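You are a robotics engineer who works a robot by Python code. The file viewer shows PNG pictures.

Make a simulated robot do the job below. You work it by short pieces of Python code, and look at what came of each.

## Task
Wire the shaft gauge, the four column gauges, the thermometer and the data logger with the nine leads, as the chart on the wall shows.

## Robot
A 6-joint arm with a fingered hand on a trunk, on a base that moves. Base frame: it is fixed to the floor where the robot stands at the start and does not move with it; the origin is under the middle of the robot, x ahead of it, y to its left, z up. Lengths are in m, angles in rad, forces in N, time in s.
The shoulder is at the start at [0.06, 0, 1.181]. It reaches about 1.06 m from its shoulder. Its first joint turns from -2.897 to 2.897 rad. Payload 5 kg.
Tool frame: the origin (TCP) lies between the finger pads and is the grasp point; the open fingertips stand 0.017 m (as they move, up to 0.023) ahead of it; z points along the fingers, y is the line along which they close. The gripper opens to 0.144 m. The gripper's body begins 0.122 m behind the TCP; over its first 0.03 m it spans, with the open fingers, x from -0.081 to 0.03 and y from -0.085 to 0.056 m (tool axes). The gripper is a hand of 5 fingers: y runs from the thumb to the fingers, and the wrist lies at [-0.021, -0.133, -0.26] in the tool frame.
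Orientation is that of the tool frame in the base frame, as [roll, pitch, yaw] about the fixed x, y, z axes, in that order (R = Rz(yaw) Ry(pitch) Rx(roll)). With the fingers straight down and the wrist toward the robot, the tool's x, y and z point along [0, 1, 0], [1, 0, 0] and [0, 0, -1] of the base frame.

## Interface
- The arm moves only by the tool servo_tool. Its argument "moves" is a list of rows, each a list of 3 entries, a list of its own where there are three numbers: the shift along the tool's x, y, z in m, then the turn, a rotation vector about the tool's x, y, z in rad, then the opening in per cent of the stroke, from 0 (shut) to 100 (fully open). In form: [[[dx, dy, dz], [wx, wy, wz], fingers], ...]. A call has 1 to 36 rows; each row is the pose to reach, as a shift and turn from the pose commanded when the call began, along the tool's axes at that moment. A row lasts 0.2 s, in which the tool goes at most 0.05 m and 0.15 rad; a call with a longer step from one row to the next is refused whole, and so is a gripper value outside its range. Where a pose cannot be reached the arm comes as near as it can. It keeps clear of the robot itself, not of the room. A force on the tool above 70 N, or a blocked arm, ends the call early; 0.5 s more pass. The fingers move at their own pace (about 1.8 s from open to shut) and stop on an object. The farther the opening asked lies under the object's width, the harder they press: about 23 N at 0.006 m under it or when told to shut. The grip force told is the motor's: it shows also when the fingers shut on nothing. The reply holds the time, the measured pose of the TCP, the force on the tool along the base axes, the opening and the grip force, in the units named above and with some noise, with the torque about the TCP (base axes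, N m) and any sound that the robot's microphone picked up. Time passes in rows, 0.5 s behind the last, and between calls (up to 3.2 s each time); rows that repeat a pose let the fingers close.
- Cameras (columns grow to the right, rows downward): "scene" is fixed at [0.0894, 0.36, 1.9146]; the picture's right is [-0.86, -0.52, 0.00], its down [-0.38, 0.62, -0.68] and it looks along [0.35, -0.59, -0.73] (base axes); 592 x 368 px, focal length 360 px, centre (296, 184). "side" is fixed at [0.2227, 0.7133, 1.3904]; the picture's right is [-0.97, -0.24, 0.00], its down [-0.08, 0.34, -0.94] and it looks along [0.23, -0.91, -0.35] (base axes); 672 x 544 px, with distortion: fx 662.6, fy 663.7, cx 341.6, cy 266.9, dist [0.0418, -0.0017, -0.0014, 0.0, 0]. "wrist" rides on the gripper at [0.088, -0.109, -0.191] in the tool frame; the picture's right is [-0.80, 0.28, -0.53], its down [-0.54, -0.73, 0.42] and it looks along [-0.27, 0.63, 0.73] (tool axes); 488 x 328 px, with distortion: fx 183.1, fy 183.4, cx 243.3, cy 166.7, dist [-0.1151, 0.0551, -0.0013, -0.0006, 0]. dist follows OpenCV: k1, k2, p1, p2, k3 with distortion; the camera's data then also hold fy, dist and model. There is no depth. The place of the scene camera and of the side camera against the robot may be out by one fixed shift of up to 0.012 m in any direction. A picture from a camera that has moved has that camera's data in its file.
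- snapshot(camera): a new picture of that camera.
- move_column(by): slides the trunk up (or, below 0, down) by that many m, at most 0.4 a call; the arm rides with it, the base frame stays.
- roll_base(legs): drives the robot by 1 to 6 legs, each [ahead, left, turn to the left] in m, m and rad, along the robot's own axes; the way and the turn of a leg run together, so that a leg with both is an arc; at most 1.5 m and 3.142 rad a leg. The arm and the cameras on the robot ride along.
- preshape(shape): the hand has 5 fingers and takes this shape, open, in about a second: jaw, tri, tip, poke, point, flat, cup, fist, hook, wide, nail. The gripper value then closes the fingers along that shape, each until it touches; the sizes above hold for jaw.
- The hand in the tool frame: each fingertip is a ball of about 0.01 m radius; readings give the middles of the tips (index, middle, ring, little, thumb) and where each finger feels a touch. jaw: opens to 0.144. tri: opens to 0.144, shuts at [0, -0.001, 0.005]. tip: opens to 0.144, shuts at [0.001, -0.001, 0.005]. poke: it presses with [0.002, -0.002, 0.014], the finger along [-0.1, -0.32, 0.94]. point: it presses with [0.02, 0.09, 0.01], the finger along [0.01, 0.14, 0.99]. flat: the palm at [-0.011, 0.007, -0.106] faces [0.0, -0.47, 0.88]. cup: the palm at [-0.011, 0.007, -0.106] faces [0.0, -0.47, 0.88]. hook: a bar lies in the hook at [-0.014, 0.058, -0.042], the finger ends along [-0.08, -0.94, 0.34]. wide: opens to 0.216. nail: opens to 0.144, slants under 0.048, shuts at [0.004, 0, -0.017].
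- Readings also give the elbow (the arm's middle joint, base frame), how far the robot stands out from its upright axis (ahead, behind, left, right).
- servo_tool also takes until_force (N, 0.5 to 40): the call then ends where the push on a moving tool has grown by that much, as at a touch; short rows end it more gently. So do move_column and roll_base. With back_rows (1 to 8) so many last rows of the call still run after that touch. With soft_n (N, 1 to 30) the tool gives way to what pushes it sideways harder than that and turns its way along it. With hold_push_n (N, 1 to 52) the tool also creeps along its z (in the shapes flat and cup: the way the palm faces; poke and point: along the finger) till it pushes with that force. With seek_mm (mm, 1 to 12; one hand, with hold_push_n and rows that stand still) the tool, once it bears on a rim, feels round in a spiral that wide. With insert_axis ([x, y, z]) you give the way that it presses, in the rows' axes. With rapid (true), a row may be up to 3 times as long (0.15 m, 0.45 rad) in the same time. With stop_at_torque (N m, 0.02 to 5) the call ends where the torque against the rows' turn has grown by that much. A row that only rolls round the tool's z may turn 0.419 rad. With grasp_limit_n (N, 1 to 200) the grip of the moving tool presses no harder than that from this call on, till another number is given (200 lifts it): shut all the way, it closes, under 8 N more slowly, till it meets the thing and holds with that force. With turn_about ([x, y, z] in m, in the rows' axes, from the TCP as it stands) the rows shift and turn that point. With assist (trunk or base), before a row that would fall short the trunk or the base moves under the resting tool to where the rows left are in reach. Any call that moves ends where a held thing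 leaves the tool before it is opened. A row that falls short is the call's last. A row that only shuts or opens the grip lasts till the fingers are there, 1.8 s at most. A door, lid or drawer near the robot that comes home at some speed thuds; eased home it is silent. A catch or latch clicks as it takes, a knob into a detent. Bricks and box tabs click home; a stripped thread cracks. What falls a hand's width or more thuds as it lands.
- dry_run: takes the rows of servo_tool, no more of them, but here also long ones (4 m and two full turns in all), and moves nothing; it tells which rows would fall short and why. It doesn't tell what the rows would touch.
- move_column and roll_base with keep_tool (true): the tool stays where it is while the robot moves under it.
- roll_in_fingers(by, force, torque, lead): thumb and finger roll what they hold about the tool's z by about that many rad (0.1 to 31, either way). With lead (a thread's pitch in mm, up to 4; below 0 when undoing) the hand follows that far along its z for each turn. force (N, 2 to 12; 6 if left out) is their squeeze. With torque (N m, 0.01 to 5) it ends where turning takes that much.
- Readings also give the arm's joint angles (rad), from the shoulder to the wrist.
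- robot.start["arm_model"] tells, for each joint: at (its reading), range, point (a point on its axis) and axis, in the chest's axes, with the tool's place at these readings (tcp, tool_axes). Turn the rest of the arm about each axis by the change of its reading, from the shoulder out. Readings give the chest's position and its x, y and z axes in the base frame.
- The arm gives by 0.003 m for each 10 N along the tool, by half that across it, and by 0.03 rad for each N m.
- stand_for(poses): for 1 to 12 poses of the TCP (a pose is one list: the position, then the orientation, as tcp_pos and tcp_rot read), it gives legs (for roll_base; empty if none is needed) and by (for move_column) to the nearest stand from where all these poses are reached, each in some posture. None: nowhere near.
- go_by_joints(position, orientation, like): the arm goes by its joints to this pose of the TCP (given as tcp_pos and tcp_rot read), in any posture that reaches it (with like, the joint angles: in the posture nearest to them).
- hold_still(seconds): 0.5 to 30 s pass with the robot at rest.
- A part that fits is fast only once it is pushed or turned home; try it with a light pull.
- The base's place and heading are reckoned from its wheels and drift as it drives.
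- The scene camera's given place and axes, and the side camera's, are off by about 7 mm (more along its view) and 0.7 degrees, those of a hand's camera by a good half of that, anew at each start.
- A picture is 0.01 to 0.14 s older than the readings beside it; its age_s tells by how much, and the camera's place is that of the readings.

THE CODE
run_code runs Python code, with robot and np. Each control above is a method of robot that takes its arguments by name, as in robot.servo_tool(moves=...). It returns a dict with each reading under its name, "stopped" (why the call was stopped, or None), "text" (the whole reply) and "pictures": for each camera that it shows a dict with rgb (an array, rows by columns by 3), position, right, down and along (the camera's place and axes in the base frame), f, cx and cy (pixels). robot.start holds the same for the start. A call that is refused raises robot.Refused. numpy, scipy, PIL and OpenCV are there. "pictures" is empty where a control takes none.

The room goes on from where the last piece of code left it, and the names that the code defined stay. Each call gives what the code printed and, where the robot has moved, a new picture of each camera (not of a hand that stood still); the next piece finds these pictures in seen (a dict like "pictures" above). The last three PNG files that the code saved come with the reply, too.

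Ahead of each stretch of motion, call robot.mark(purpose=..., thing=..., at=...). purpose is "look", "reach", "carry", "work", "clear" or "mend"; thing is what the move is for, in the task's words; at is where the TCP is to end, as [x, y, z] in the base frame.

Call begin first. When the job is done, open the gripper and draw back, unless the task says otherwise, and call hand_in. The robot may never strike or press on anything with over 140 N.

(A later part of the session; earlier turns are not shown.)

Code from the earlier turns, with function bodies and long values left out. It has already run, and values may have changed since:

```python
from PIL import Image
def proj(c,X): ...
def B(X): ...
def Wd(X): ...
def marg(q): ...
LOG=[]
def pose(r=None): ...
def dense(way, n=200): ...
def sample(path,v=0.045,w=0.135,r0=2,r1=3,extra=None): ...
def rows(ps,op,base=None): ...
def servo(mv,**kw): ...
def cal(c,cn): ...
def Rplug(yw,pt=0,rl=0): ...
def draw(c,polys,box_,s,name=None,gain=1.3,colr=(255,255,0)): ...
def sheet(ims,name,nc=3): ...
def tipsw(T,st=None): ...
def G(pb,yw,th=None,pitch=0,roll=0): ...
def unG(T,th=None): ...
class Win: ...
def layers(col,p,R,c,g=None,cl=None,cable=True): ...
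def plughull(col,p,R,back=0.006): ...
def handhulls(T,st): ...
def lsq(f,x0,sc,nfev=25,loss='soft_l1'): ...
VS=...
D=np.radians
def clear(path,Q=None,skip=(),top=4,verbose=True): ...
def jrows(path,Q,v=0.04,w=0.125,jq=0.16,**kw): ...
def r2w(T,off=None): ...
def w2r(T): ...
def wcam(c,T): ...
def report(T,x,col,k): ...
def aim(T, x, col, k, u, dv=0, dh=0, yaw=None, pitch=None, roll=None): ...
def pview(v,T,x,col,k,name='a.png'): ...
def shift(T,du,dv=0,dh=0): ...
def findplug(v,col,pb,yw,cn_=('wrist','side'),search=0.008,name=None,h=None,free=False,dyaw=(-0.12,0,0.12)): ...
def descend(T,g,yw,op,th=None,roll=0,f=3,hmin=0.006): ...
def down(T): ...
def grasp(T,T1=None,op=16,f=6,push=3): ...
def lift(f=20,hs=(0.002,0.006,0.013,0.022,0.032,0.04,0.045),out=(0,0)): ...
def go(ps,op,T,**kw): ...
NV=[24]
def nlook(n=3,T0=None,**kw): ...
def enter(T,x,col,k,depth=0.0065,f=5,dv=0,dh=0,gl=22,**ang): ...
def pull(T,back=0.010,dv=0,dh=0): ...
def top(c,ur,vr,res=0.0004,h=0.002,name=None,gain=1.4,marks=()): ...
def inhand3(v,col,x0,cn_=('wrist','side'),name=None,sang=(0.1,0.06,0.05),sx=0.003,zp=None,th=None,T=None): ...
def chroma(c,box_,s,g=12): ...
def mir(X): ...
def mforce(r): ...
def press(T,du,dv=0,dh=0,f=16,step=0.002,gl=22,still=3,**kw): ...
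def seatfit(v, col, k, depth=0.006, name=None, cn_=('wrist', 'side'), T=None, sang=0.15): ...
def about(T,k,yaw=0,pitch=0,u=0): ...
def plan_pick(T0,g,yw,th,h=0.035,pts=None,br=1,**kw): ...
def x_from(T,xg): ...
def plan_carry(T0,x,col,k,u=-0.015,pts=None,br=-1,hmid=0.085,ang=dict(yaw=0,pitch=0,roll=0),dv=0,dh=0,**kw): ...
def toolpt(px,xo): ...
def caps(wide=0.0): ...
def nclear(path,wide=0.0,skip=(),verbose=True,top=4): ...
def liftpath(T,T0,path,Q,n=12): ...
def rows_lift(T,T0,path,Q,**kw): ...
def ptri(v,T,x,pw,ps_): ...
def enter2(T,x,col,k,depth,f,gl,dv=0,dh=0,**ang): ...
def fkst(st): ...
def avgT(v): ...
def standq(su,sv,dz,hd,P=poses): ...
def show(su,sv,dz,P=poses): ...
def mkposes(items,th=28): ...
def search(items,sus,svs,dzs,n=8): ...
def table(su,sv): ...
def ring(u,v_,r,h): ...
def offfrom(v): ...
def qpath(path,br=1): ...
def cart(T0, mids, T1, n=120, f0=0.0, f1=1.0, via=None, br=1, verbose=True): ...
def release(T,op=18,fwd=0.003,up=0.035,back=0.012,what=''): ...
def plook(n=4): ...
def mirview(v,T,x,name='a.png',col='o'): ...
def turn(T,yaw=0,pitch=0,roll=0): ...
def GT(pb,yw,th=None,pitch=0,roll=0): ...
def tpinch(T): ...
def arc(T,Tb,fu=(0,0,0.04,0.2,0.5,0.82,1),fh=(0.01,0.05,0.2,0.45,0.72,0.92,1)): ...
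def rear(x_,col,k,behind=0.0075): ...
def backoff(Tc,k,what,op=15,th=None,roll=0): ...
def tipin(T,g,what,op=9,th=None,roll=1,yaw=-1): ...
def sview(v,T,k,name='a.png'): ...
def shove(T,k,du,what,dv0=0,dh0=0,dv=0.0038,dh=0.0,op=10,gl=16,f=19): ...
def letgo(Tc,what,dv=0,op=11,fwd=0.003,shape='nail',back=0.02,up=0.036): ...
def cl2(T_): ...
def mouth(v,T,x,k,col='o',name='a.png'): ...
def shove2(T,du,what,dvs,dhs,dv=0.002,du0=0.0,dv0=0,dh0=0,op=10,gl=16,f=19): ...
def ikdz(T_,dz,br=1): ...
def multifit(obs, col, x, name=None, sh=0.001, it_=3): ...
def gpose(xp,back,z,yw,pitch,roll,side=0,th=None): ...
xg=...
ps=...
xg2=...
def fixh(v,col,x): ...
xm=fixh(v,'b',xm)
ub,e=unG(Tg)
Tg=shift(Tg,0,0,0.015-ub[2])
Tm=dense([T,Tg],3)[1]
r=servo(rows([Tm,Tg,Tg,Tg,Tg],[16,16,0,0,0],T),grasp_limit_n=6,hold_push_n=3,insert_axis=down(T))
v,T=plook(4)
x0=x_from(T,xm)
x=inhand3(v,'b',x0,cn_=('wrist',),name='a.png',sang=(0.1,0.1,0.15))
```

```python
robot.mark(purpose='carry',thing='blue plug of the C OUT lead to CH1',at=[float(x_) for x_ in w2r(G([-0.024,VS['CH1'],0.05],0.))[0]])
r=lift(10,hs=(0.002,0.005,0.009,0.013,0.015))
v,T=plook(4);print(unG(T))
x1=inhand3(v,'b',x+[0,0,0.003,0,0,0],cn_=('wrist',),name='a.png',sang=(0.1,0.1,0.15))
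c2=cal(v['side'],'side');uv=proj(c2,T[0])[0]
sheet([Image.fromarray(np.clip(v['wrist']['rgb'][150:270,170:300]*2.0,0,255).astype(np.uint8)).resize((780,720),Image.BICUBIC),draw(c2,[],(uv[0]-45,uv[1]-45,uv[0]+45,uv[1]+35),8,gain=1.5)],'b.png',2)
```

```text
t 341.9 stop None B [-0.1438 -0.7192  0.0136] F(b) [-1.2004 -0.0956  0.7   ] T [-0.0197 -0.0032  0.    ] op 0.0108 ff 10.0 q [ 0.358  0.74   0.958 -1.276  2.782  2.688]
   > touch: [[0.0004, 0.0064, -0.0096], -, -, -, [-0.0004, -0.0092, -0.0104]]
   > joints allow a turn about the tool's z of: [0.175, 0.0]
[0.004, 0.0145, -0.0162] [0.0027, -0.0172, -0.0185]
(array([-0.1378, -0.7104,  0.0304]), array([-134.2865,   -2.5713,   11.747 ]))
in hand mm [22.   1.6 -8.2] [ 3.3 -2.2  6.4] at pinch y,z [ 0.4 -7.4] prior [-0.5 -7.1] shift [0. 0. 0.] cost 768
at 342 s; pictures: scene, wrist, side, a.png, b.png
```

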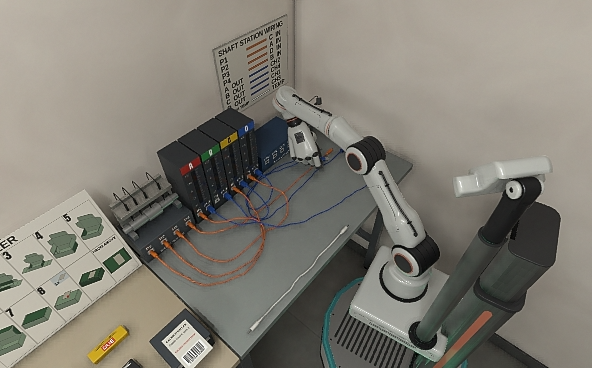

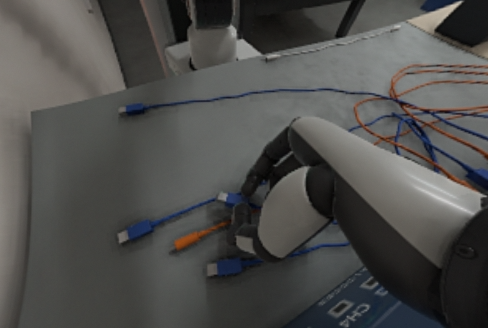

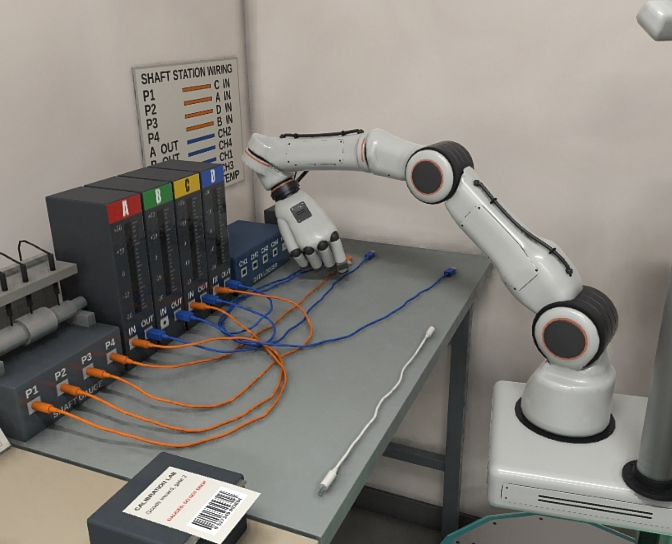

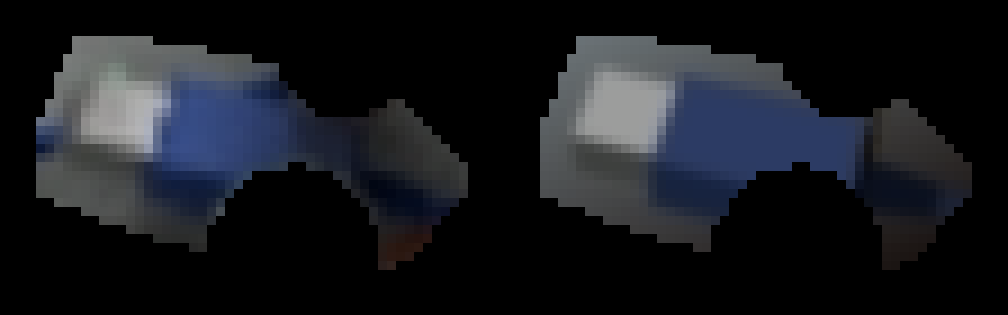

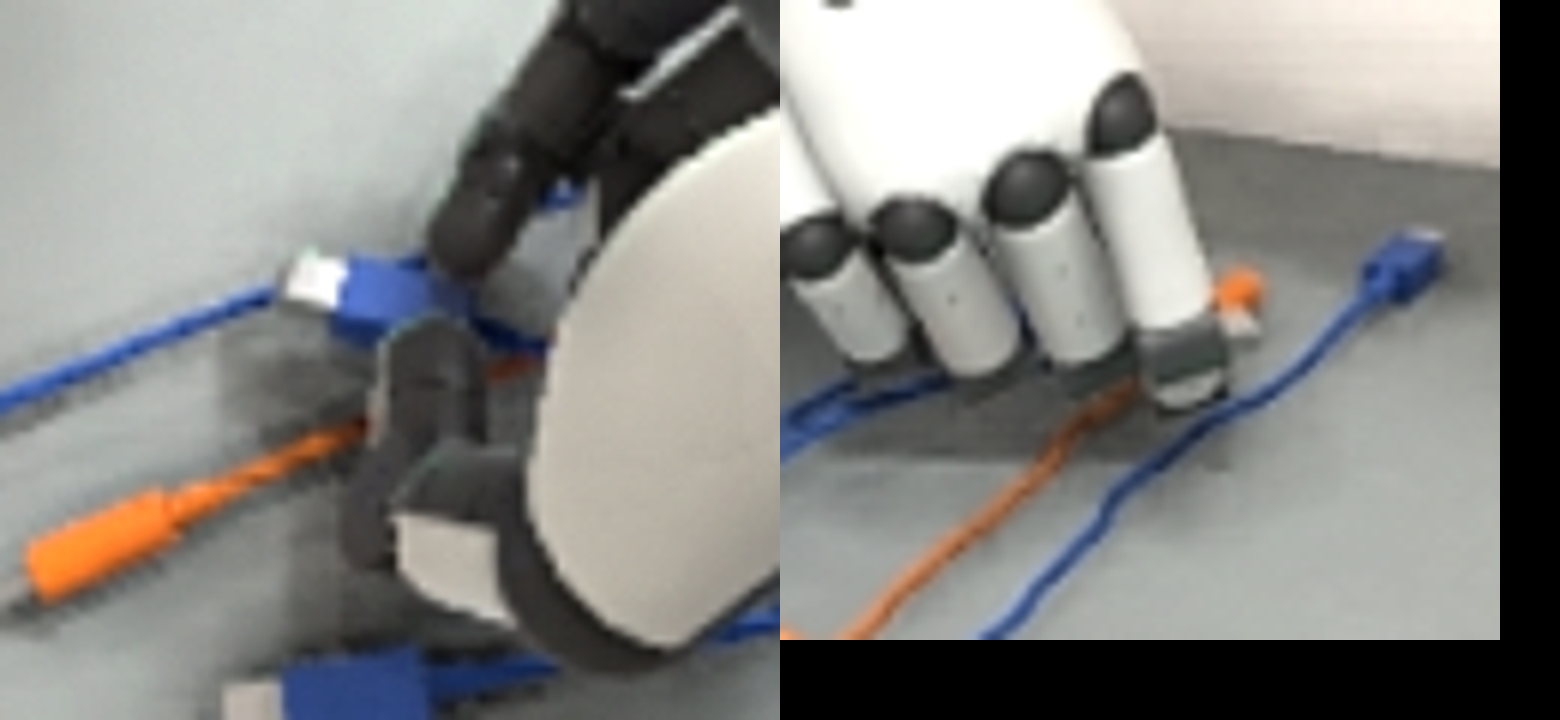

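```python
x0=np.array([0.022,0.001,-0.0095,D(3),D(-1.5),D(5.5)])
T1=aim(T,x0,'b','CH1',-0.014,dh=0.0005,yaw=0,pitch=0,roll=0);print(unG(T1))
for mids,f0,f1 in (([(-0.18,-0.68,0.055),(-0.18,-0.6,0.072),(-0.115,-0.552,0.066)],0.0,0.85),([(-0.175,-0.685,0.052),(-0.165,-0.61,0.07),(-0.11,-0.555,0.066)],0.0,0.82)):
    try:
        path,Q=cart(T,mids,T1,f0=f0,f1=f1);print(len(jrows(path,Q,v=0.035)),min(marg(q) for q in Q))
    except AssertionError: print('no ik')
Te=aim(T,x0,'b','CH1',0.0118,yaw=0,pitch=0,roll=0);print(unG(Te));clear([Te]);nclear([Te]);nclear([shift(Te,0.005)])
```

```text
(array([-0.048 , -0.5445,  0.0534]), array([-2.8438,  1.7786, -5.4166]))
clear [(('wrist', 'cols'), 0.011, 35), (('lit', 'table'), 0.025, 0), (('ring', 'table'), 0.026, 0), (('mid', 'table'), 0.029, 0), (('ring2', 'table'), 0.036, 0)]
plug clear mm [(('thumb', 'DO'), 7.3, 119), (('thumb', 'DI'), 42.3, 119), (('idx', 'DO'), 63.7, 119), (('mid', 'DO'), 64.7, 119)]
qmin [-0.21  0.07  0.95 -1.38  1.38  2.14] qmax [ 0.36  0.74  1.95 -1.24  2.79  2.68]
23 0.07105683975206079
clear [(('wrist', 'cols'), 0.008, 35), (('lit', 'table'), 0.025, 0), (('ring', 'table'), 0.026, 0), (('mid', 'table'), 0.029, 0), (('ring2', 'table'), 0.036, 0)]
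plug clear mm [(('thumb', 'DO'), 7.3, 119), (('thumb', 'DI'), 42.3, 119), (('idx', 'DO'), 63.7, 119), (('mid', 'DO'), 64.7, 119)]
qmin [-0.2   0.05  0.95 -1.38  1.38  2.14] qmax [ 0.36  0.74  1.96 -1.24  2.79  2.67]
23 0.07105683975206079
(array([-0.0222, -0.5445,  0.0529]), array([-2.8438,  1.7786, -5.4166]))
clear [(('ip', 'cols'), 0.011, 0), (('thumb', 'logger'), 0.011, 0), (('idx', 'logger'), 0.013, 0), (('cam', 'cols'), 0.015, 0)]
plug clear mm [(('thumb', 'DO'), -0.3, 0), (('thumb', 'DI'), 38.3, 0), (('mid', 'DO'), 55.8, 0), (('ring', 'DO'), 58.5, 0)]
plug clear mm [(('thumb', 'DO'), -0.3, 0), (('thumb', 'DI'), 38.3, 0), (('mid', 'DO'), 53.9, 0), (('ring', 'DO'), 56.4, 0)]
at 342 s; pictures: none, as the robot has not moved
```

```python
path,Q=cart(T,[(-0.192,-0.70,0.05),(-0.2,-0.63,0.07),(-0.122,-0.556,0.066)],T1,f0=0.0,f1=0.84)
o=clear(path,Q,verbose=False,top=3);print(min(marg(q) for q in Q))
if o[0][1][0]>0.018:
    ps=jrows(path,Q,v=0.035,r0=2);print(len(ps))
    mv=rows(ps,0,T);tx=robot.dry_run(moves=mv)['text'];assert tx.startswith('every'),tx
    r=servo(mv,grasp_limit_n=10);print(r['fingertips'][0],r['fingertips'][4])
    v,T=nlook(6);print(unG(T))
    x=inhand3(v,'b',x0,name='b.png',sang=(0.1,0.08,0.1),zp=(-0.009,0.0015));report(T,x,'b','CH1');pview(v,T,x,'b','CH1')
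```

```text
clear [(('lit', 'table'), 0.025, 0), (('ring', 'table'), 0.026, 0), (('mid', 'table'), 0.029, 0), (('wrist', 'cols'), 0.035, 36), (('ring2', 'table'), 0.036, 0)]
plug clear mm [(('thumb', 'DO'), 7.3, 119), (('thumb', 'DI'), 42.3, 119), (('idx', 'DO'), 63.7, 119), (('mid', 'DO'), 64.7, 119)]
qmin [-0.21  0.05  0.95 -1.38  1.38  2.14] qmax [ 0.36  0.74  1.97 -1.2   2.79  2.69]
0.07105683975206079
23
t 347.1 stop None B [-0.0439 -0.553   0.0334] F(b) [-0.461  -0.2783  0.1   ] T [0.028  0.0147 0.02  ] op 0.0108 ff 10.2 q [-0.168  0.202  1.817 -1.377  1.391  2.14 ]
   > touch: [[-0.0002, 0.0069, -0.0095], -, -, -, [-0.0013, -0.0095, -0.0102]]
   > joints allow a turn about the tool's z of: [2.094, -1.396]
[0.004, 0.0145, -0.0162] [0.0027, -0.0172, -0.0185]
locate n 12 shift(b) mm [-1.1 -0.2  0.3] rot mrad [-0.6  1.1 -1.4] sg [0.1 0.2 0.3 1.2 1.6 0.9] cost 6.1
(array([-0.0479, -0.5436,  0.051 ]), array([-2.8377,  1.4107, -5.6846]))
in hand mm [ 22.7   0.9 -10.5] [ 3.  -1.9  3.7] at pinch y,z [-0.3 -9.7] prior [-0.4 -9. ] shift [-0. -0.  0.] cost 569
tip-socket mm [-13.2   0.6  -3.1] yaw,pitch,roll [-0.1 -0.8 -2. ]
at 347 s; pictures: scene, wrist, side, b.png, a.png
```

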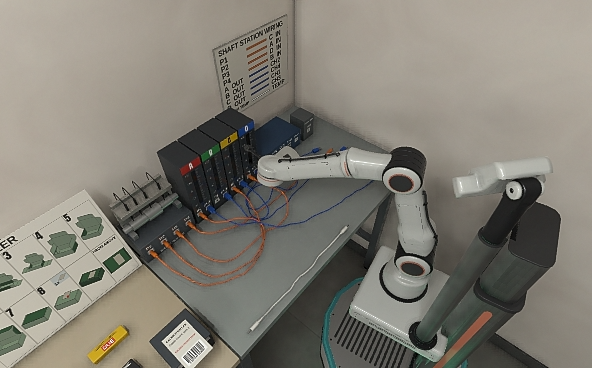

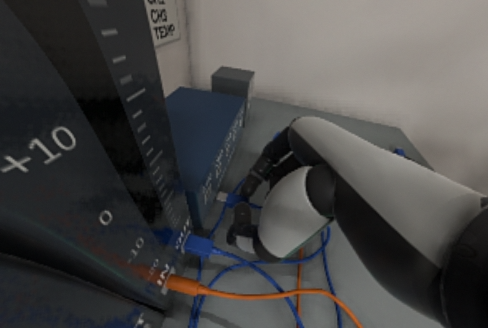

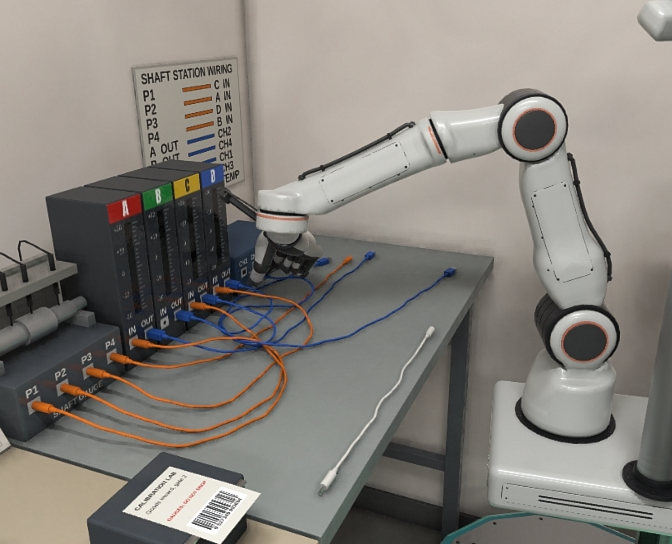

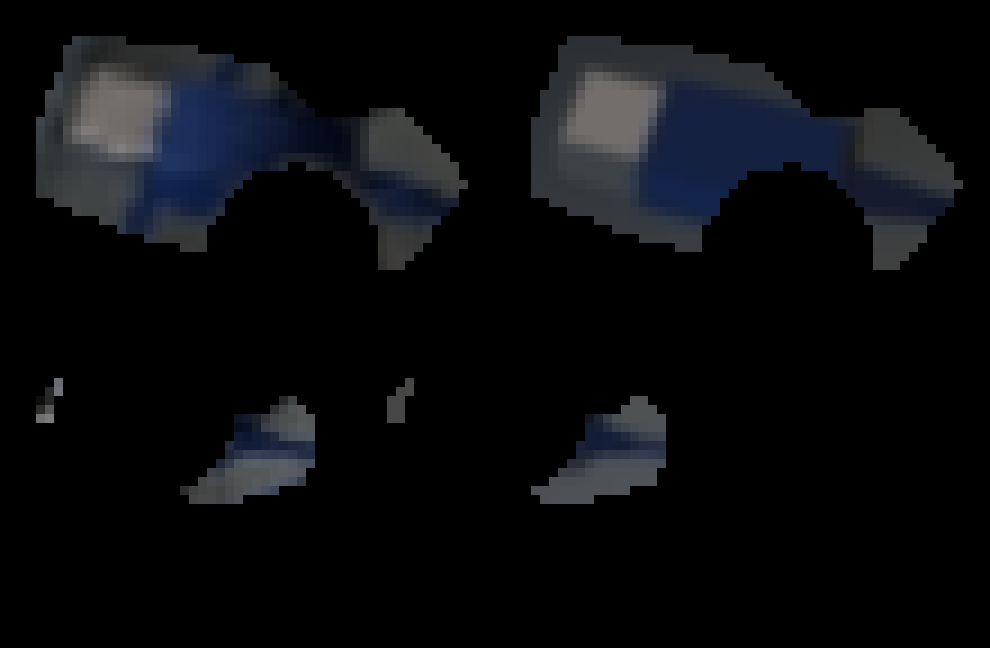

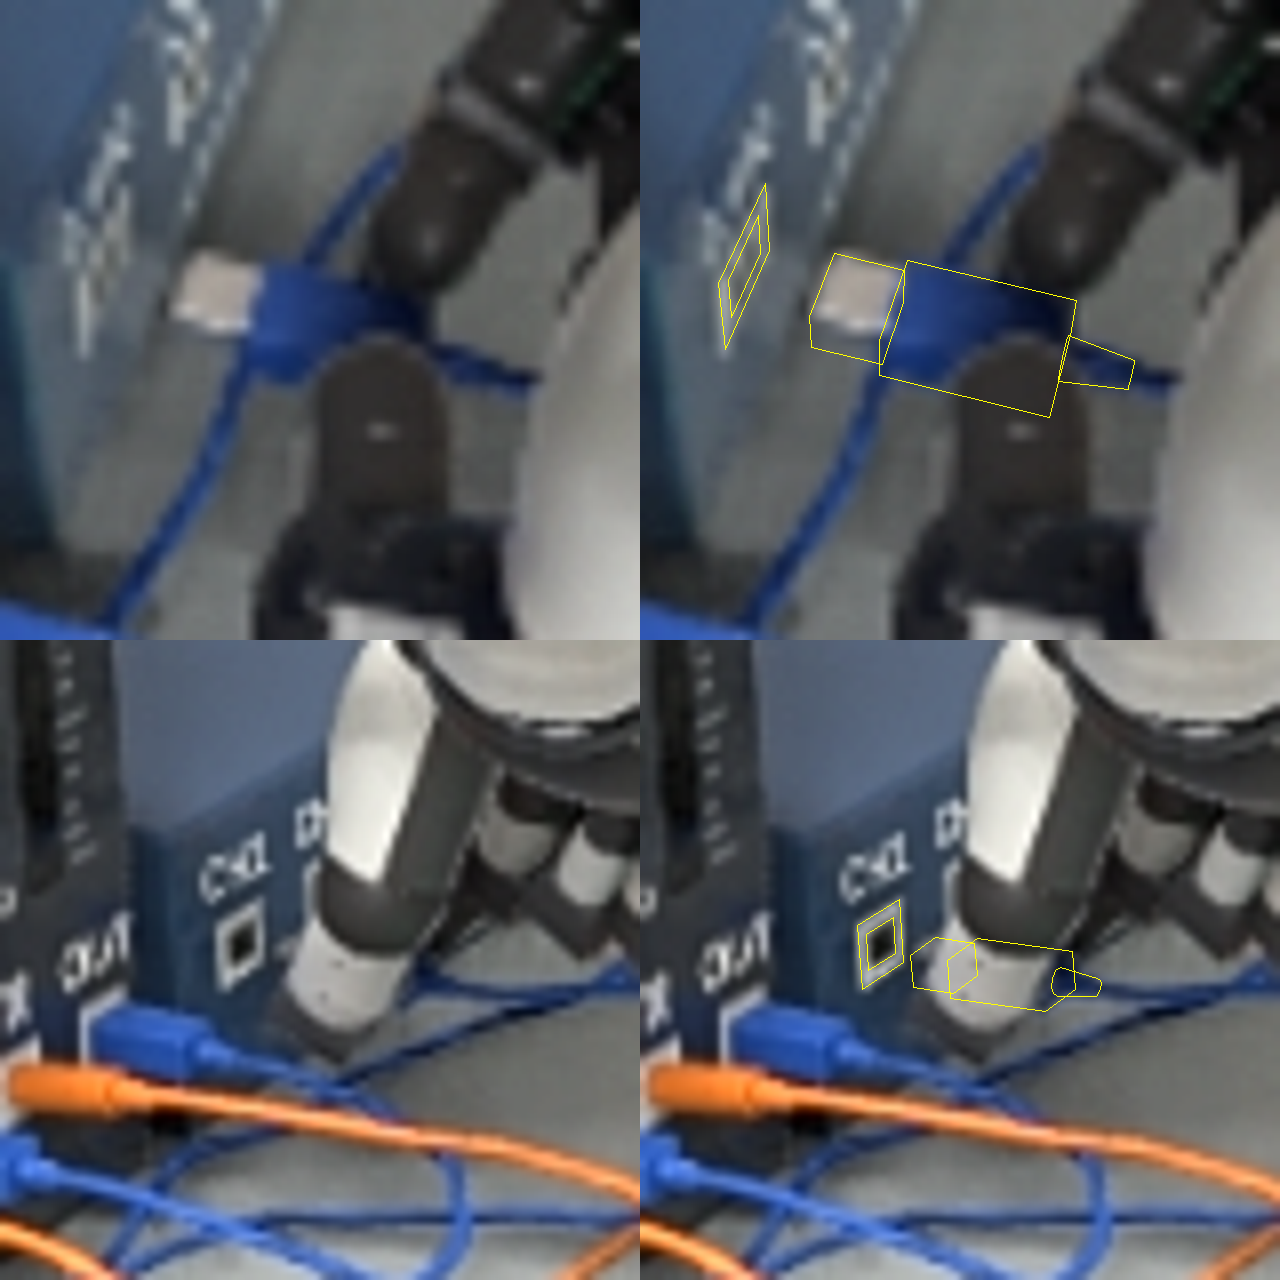

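```python
x[5]=D(4.5)
r,Tc=enter2(T,x,'b','CH1',0.0085,6,18,yaw=0,pitch=0,roll=0)
v,T=nlook(6);print(unG(T),unG(Tc),r['fingertips'][0],r['fingertips'][4])
x1=inhand3(v,'b',x,name='b.png',sang=(0.1,0.08,0.1),zp=(-0.0095,0.001));report(T,x1,'b','CH1');pview(v,T,x1,'b','CH1')
```

```text
tip-socket mm [-13.2   0.6  -3.1] yaw,pitch,roll [-0.1 -0.8 -1.2]
t 348.9 stop stopped in row 6: the force on the tool changed by as much as was asked; the commanded pose now lies on the row's line, as far along as the tool got B [-0.027  -0.5536  0.0364] F(b) [ 1.8572 -0.202   0.5   ] T [0.0197 0.0032 0.02  ] op 0.0093 ff 17.9 q [-0.15   0.232  1.766 -1.356  1.367  2.131]
   > touch: [[-0.0011, 0.0082, -0.0101], -, -, -, [-0.002, -0.0084, -0.0082]]
   > joints allow a turn about the tool's z of: [2.094, -1.396]
   > stopped in row 6: the force on the tool changed by as much as was asked; the commanded pose now lies on the row's line, as far along as the tool got
locate n 8 shift(b) mm [-0.5  0.3  0.1] rot mrad [-0.9  0.7 -1. ] sg [0.1 0.2 0.4 1.4 1.3 1. ] cost 1.9
(array([-0.03  , -0.5442,  0.0538]), array([-2.7871,  1.9878, -4.4546])) (array([-0.0263, -0.5445,  0.0537]), array([-2.8214,  2.1051, -4.3993])) [0.004, 0.0145, -0.0162] [0.0027, -0.0172, -0.0185]
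in hand mm [23.1  0.2 -9.9] [ 1.8 -0.9  6.2] at pinch y,z [-0.5 -9.6] prior [-0.4 -9.5] shift [ 0.   0.1 -0.1] cost 669
tip-socket mm [ 5.1 -0.7  0.9] yaw,pitch,roll [-1.1  1.   1.7]
at 349 s; pictures: scene, wrist, side, b.png, a.png
```

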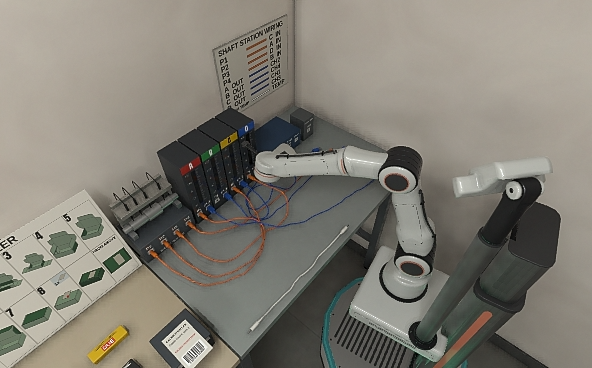

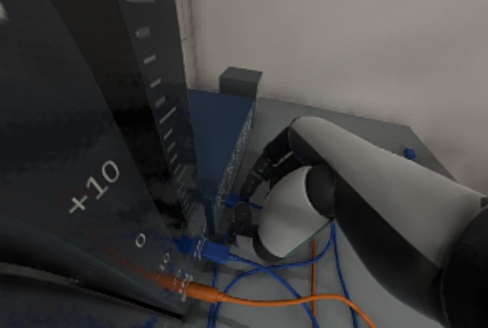

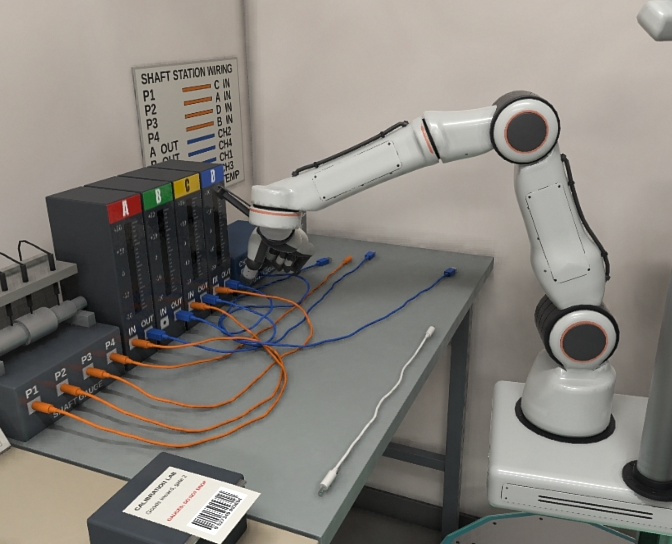

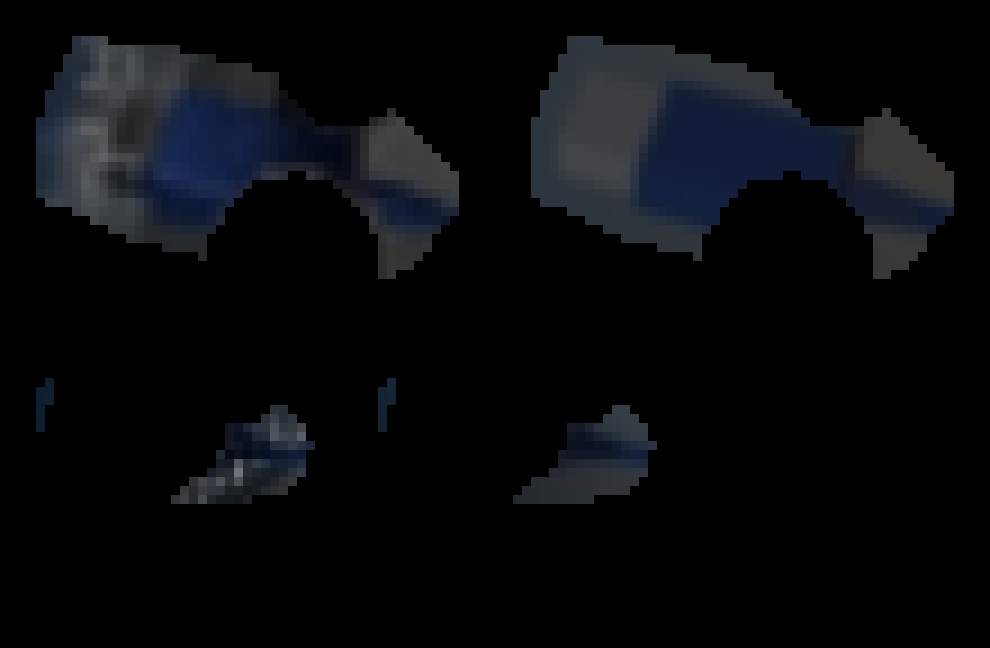

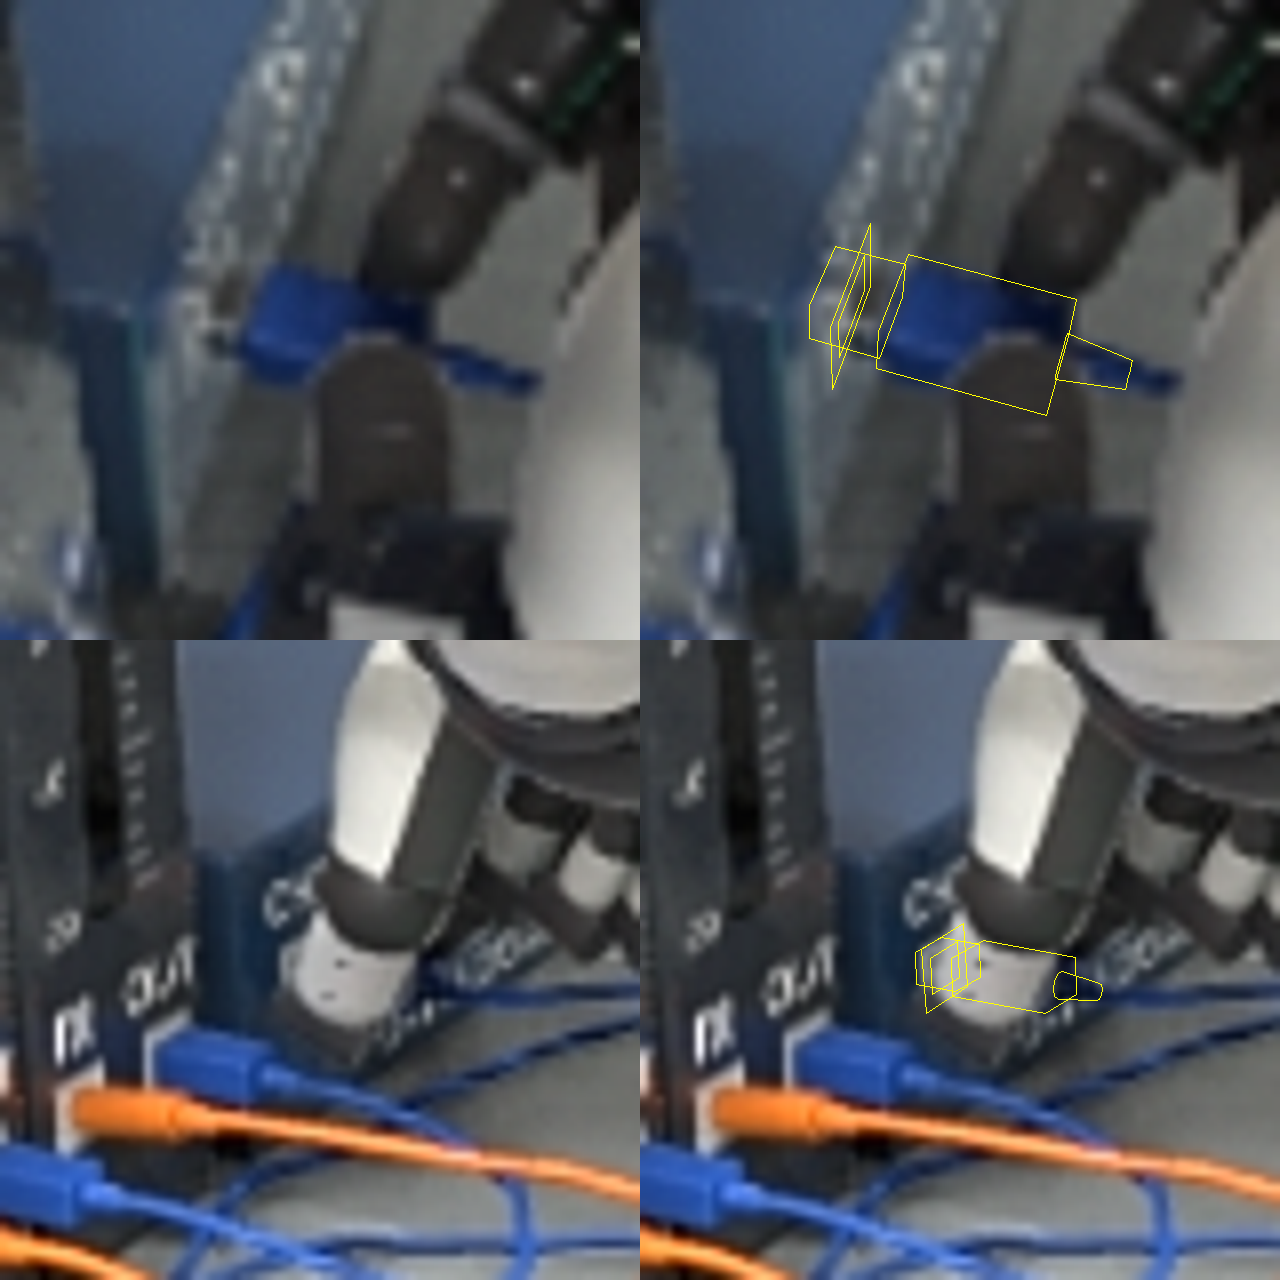

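```python
robot.mark(purpose='work',thing='blue plug of the C OUT lead into CH1',at=[float(x_) for x_ in w2r(shift(T,0.008))[0]])
r=press(T,0.0132,0.0,0.0,f=19,step=0.0027,gl=20);Tc=shift(T,0.0132)
v,T=nlook(6);print(unG(T),unG(Tc))
x_=seatfit(v,'b','CH1',0.010,name='c.png');x1=inhand3(v,'b',x1,sang=(0.1,0.08,0.1),zp=(-0.0095,0.001),sx=0.005);pview(v,T,x1,'b','CH1')
```

```text
t 350.9 stop None B [-0.0174 -0.5543  0.0362] F(b) [-6.9578 -1.4456  1.4   ] T [ 0.0312 -0.005   0.06  ] op 0.0083 ff 20.0 q [-0.143  0.253  1.735 -1.349  1.363  2.128]
   > mean force: [-8.16, -0.71, 2.53]
   > touch: [[-0.0003, 0.0079, -0.0079], -, -, -, [-0.0044, -0.0079, -0.0081]]
   > joints allow a turn about the tool's z of: [2.094, -1.396]
F mean(b) [-7.9 -2.   2.5] [0.0054, 0.0152, -0.0143] [0.0009, -0.0168, -0.0183]
locate n 6 shift(b) mm [0.2 0.4 0.4] rot mrad [0.4 1.4 0.4] sg [0.2 0.2 0.6 1.5 1.6 1.2] cost 3.6
(array([-0.0208, -0.5448,  0.0542]), array([-2.9447,  2.3076, -4.0448])) (array([-0.0168, -0.5442,  0.0538]), array([-2.7871,  1.9878, -4.4546]))
seat depth mm 7.6 of 11.8 yaw,pitch [ 0.6 -1.4] shifts [-0.  -0.2  0.1  0.   0.  -0.1] cost 628
in hand mm [16.4 -1.3 -9.4] [ 0.2 -0.1  6.7] at pinch y,z [-1.3 -9.4] prior [-1.  -9.5] shift [ 0.   0.1 -0.1] cost 625
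at 351 s; pictures: scene, wrist, side, c.png, a.png
```

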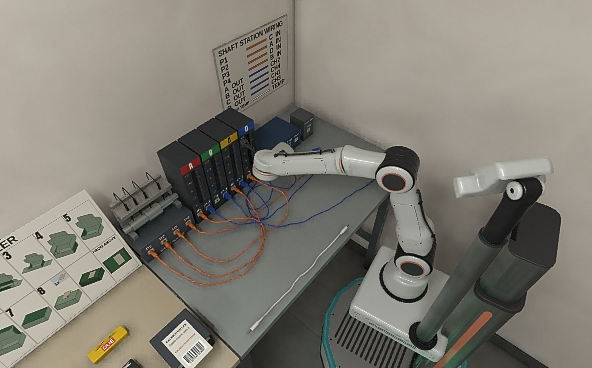

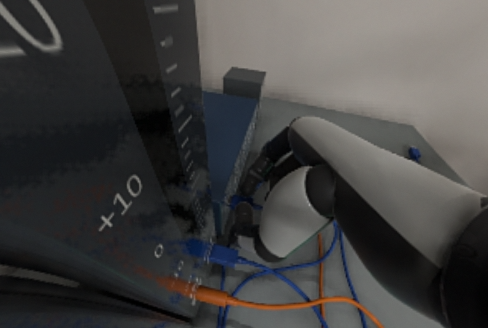

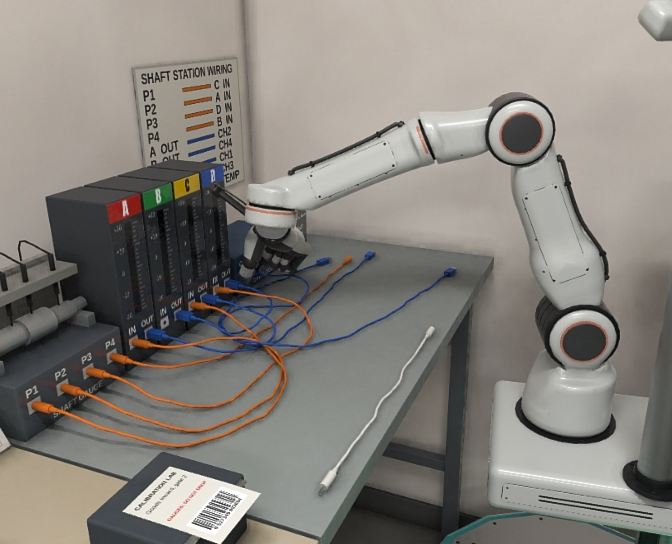

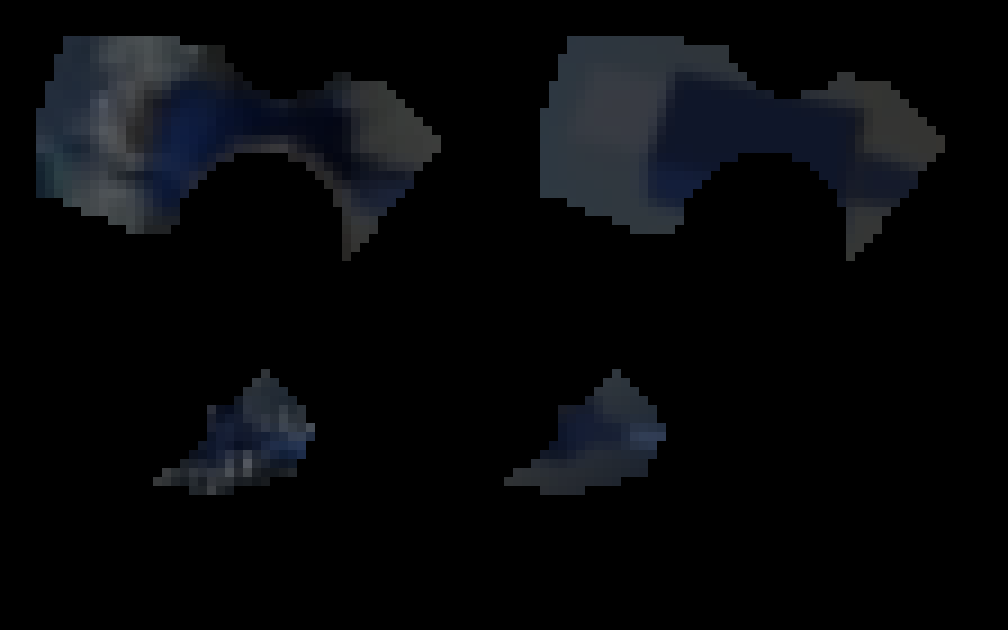

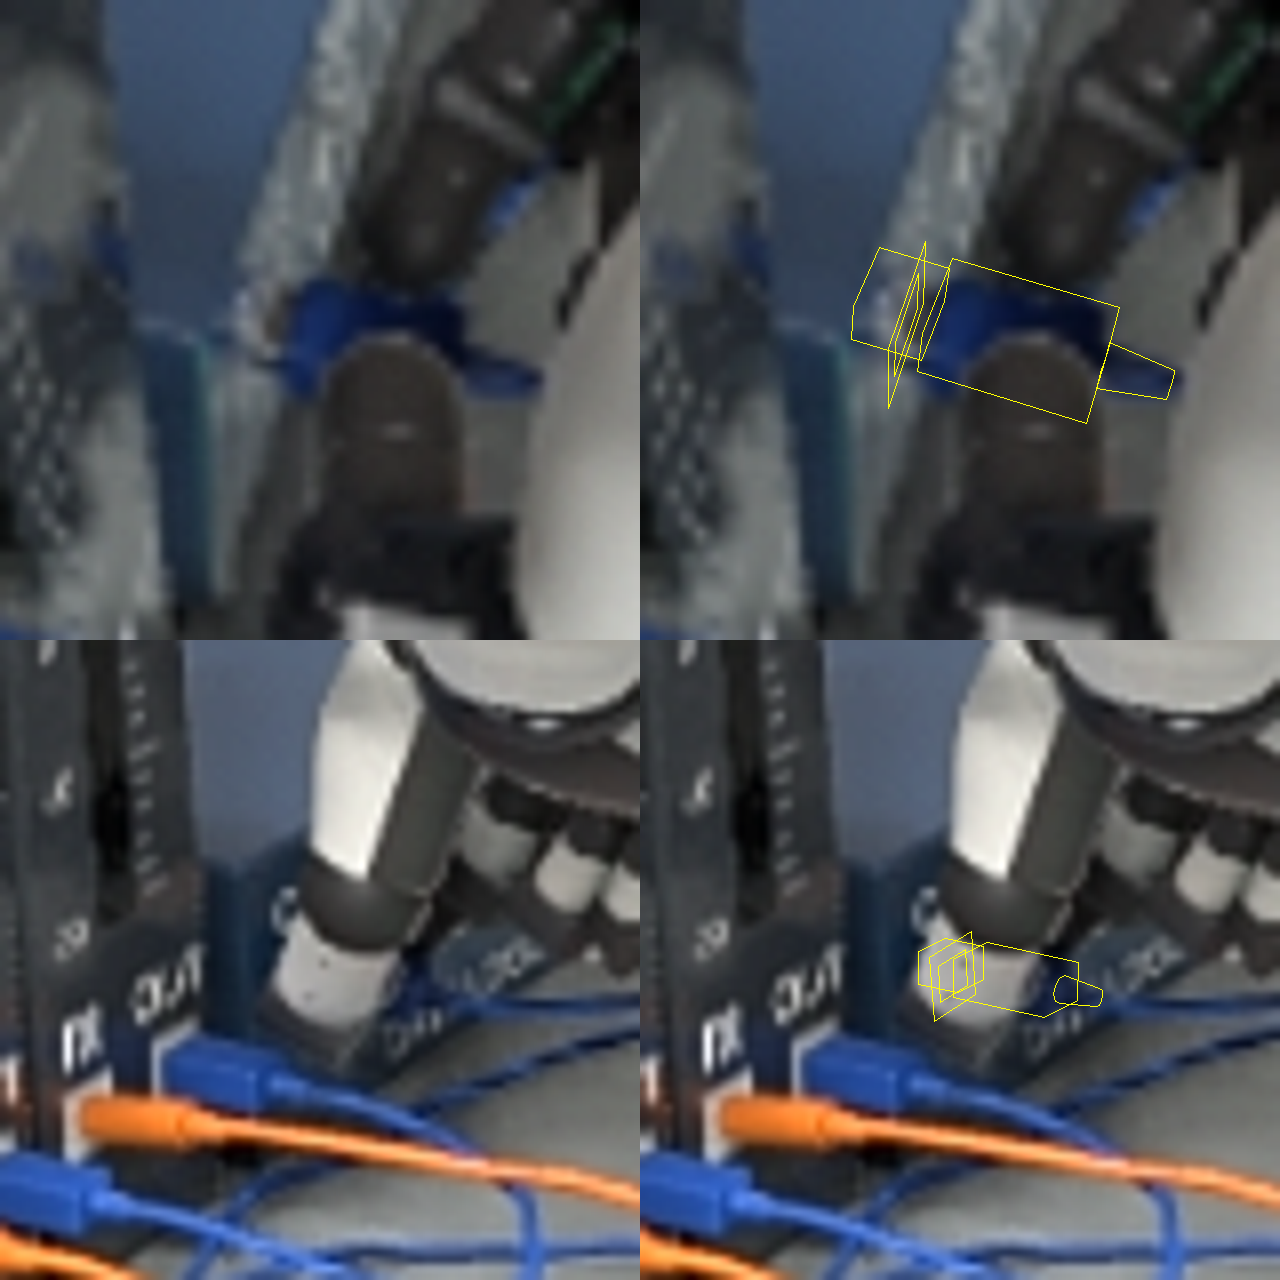

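```python
Tg=G([-0.0425,VS['CH1']-0.0003,0.0498],D(-3),None,D(1),D(4))
nclear([Tg],wide=0.004);nclear([shift(Tg,0.008)],wide=-0.004);clear([shift(Tg,0.008)])
T1=shift(Tc,-0.004)
ps=[T1,T1]+arc(T1,Tg,fu=(0.12,0.4,0.72,0.93,1),fh=(0,0.1,0.45,0.85,1))
robot.mark(purpose='reach',thing='rear shoulder of the blue plug in CH1',at=[float(x_) for x_ in w2r(Tg)[0]])
r=servo(rows(ps,12.5,Tc));Tc=Tg
v,T=nlook(4);print(unG(T),B(tipsw(T,v['st'])[[0,4]]));x2=seatfit(v,'b','CH1',0.0076,name='c.png');print(rear(x2,'b','CH1',0.009));sview(v,T,'CH1')
```

```text
plug clear mm [(('thumb', 'DO'), 9.5, 0), (('thumb', 'DI'), 40.9, 0), (('mid', 'DO'), 65.7, 0), (('idx', 'DO'), 67.5, 0)]
plug clear mm [(('thumb', 'DO'), 9.8, 0), (('thumb', 'DI'), 46.4, 0), (('idx', 'DO'), 58.5, 0), (('mid', 'DO'), 63.3, 0)]
clear [(('ip', 'cols'), 0.023, 0), (('thumb', 'logger'), 0.023, 0), (('idx', 'logger'), 0.025, 0), (('cam', 'cols'), 0.027, 0)]
t 353.2 stop None B [-0.0418 -0.5526  0.0332] F(b) [0.0825 0.1149 0.2   ] T [ 0.0214 -0.0066  0.01  ] op 0.0183 ff 0.0 q [-0.094  0.161  1.808 -1.171  1.257  2.093]
   > joints allow a turn about the tool's z of: [2.269, -1.222]
locate n 11 shift(b) mm [-0.2 -0.5  0.7] rot mrad [-0.5  0.6 -0.5] sg [0.1 0.2 0.4 1.2 1.4 1. ] cost 4.6
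(array([-0.044 , -0.5463,  0.0508]), array([-2.7882,  1.0319,  4.1098])) [[-0.0436 -0.567   0.0484]
 [-0.0436 -0.526   0.0529]]
seat depth mm 6.4 of 11.8 yaw,pitch [ 0.9 -0.5] shifts [ 0.2 -0.1  0.  -0.2 -0.1  0. ] cost 830
[-0.0422 -0.5461  0.0443]
at 353 s; pictures: scene, wrist, side, c.png, a.png
```

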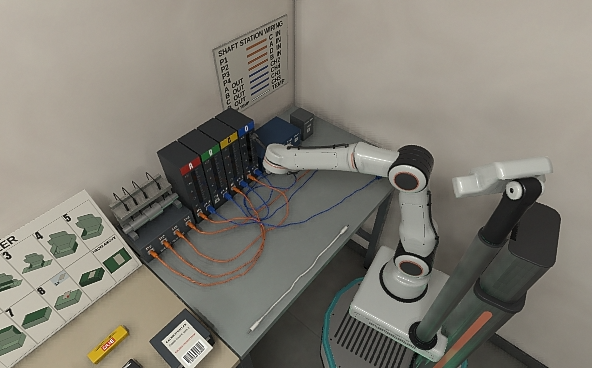

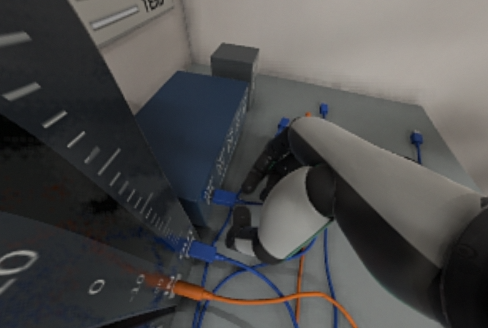

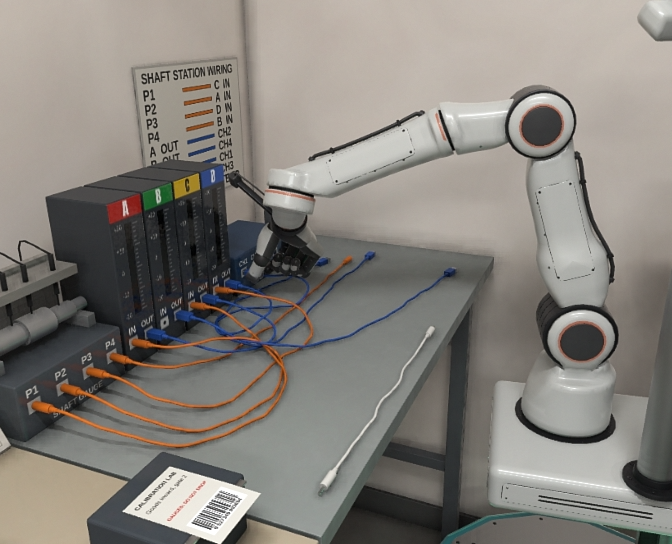

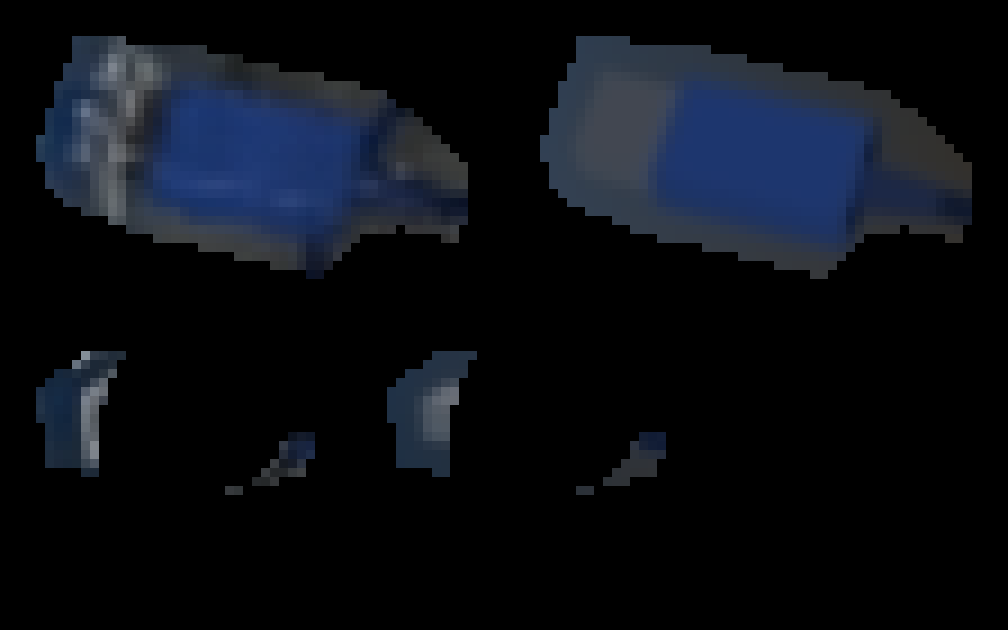

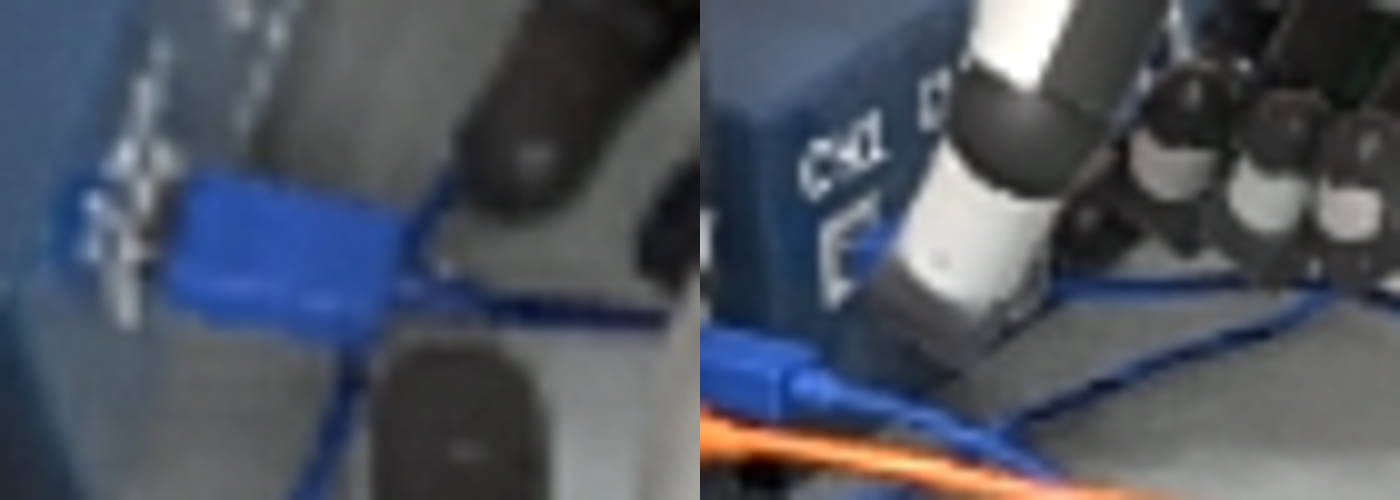

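```python
def shove3(T,du,what,dv=0.0,dh=0.0,du0=0.0,dv0=0,dh0=0,op=12.5,gl=15,f=20):
    T1=shift(T,du0,dv0,dh0);n=int(np.ceil(du/0.003))
    ps=[T1,T1,T1]+[shift(T1,du*a,dv*min(1,1.6*a),dh*min(1,1.6*a)) for a in np.arange(1,n+1)/n];ps+=[ps[-1]]*2
    robot.mark(purpose='work',thing=what,at=[float(x) for x in w2r(shift(T1,du-0.005,dv))[0]])
    r=servo(rows(ps,[op]+[0]*(len(ps)-1),T),until_force=f,grasp_limit_n=gl);print(r['fingertips'][0],r['fingertips'][4]);return r,ps[-1]
r,Tc=shove3(T,0.0138,'blue plug of the C OUT lead into CH1',dv=0.0012,du0=0.0005,dv0=0.0003,dh0=-0.001)
v,T=nlook(4);print(unG(T),unG(Tc),B(tipsw(T,v['st'])[[0,4]]));x2=seatfit(v,'b','CH1',0.011,name='c.png');sview(v,T,'CH1')
```

```text
t 356.3 stop stopped in row 9: the force on the tool changed by as much as was asked; the commanded pose now lies on the row's line, as far along as the tool got B [-0.0366 -0.5506  0.0325] F(b) [-7.1328  0.8565  2.    ] T [ 0.0196 -0.0576  0.05  ] op 0.0 ff 15.2 q [-0.096  0.178  1.785 -1.173  1.265  2.089]
   > touch: [[0.0071, 0.0037, -0.006], -, -, -, [0.0102, -0.0083, -0.0073]]
   > joints allow a turn about the tool's z of: [2.269, -1.222]
   > heard: snap
   > stopped in row 9: the force on the tool changed by as much as was asked; the commanded pose now lies on the row's line, as far along as the tool got
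[0.0052, 0.0093, -0.0151] [0.0029, -0.0147, -0.0172]
locate n 9 shift(b) mm [-0.3 -0.3  0.3] rot mrad [-0.3  0.8 -1. ] sg [0.1 0.2 0.4 1.2 1.5 1. ] cost 2.4
(array([-0.0388, -0.5445,  0.0507]), array([-3.082 ,  0.9828,  4.0952])) (array([-0.0297, -0.5448,  0.0498]), array([-2.7882,  1.0319,  4.1098])) [[-0.0365 -0.5549  0.0494]
 [-0.0383 -0.5309  0.0518]]
seat depth mm 11.5 of 11.8 yaw,pitch [-0.2 -0.9] shifts [-0.2  0.2 -0.2  0.3  0.1  0.1] cost 454
at 356 s; pictures: scene, wrist, side, c.png, a.png
```

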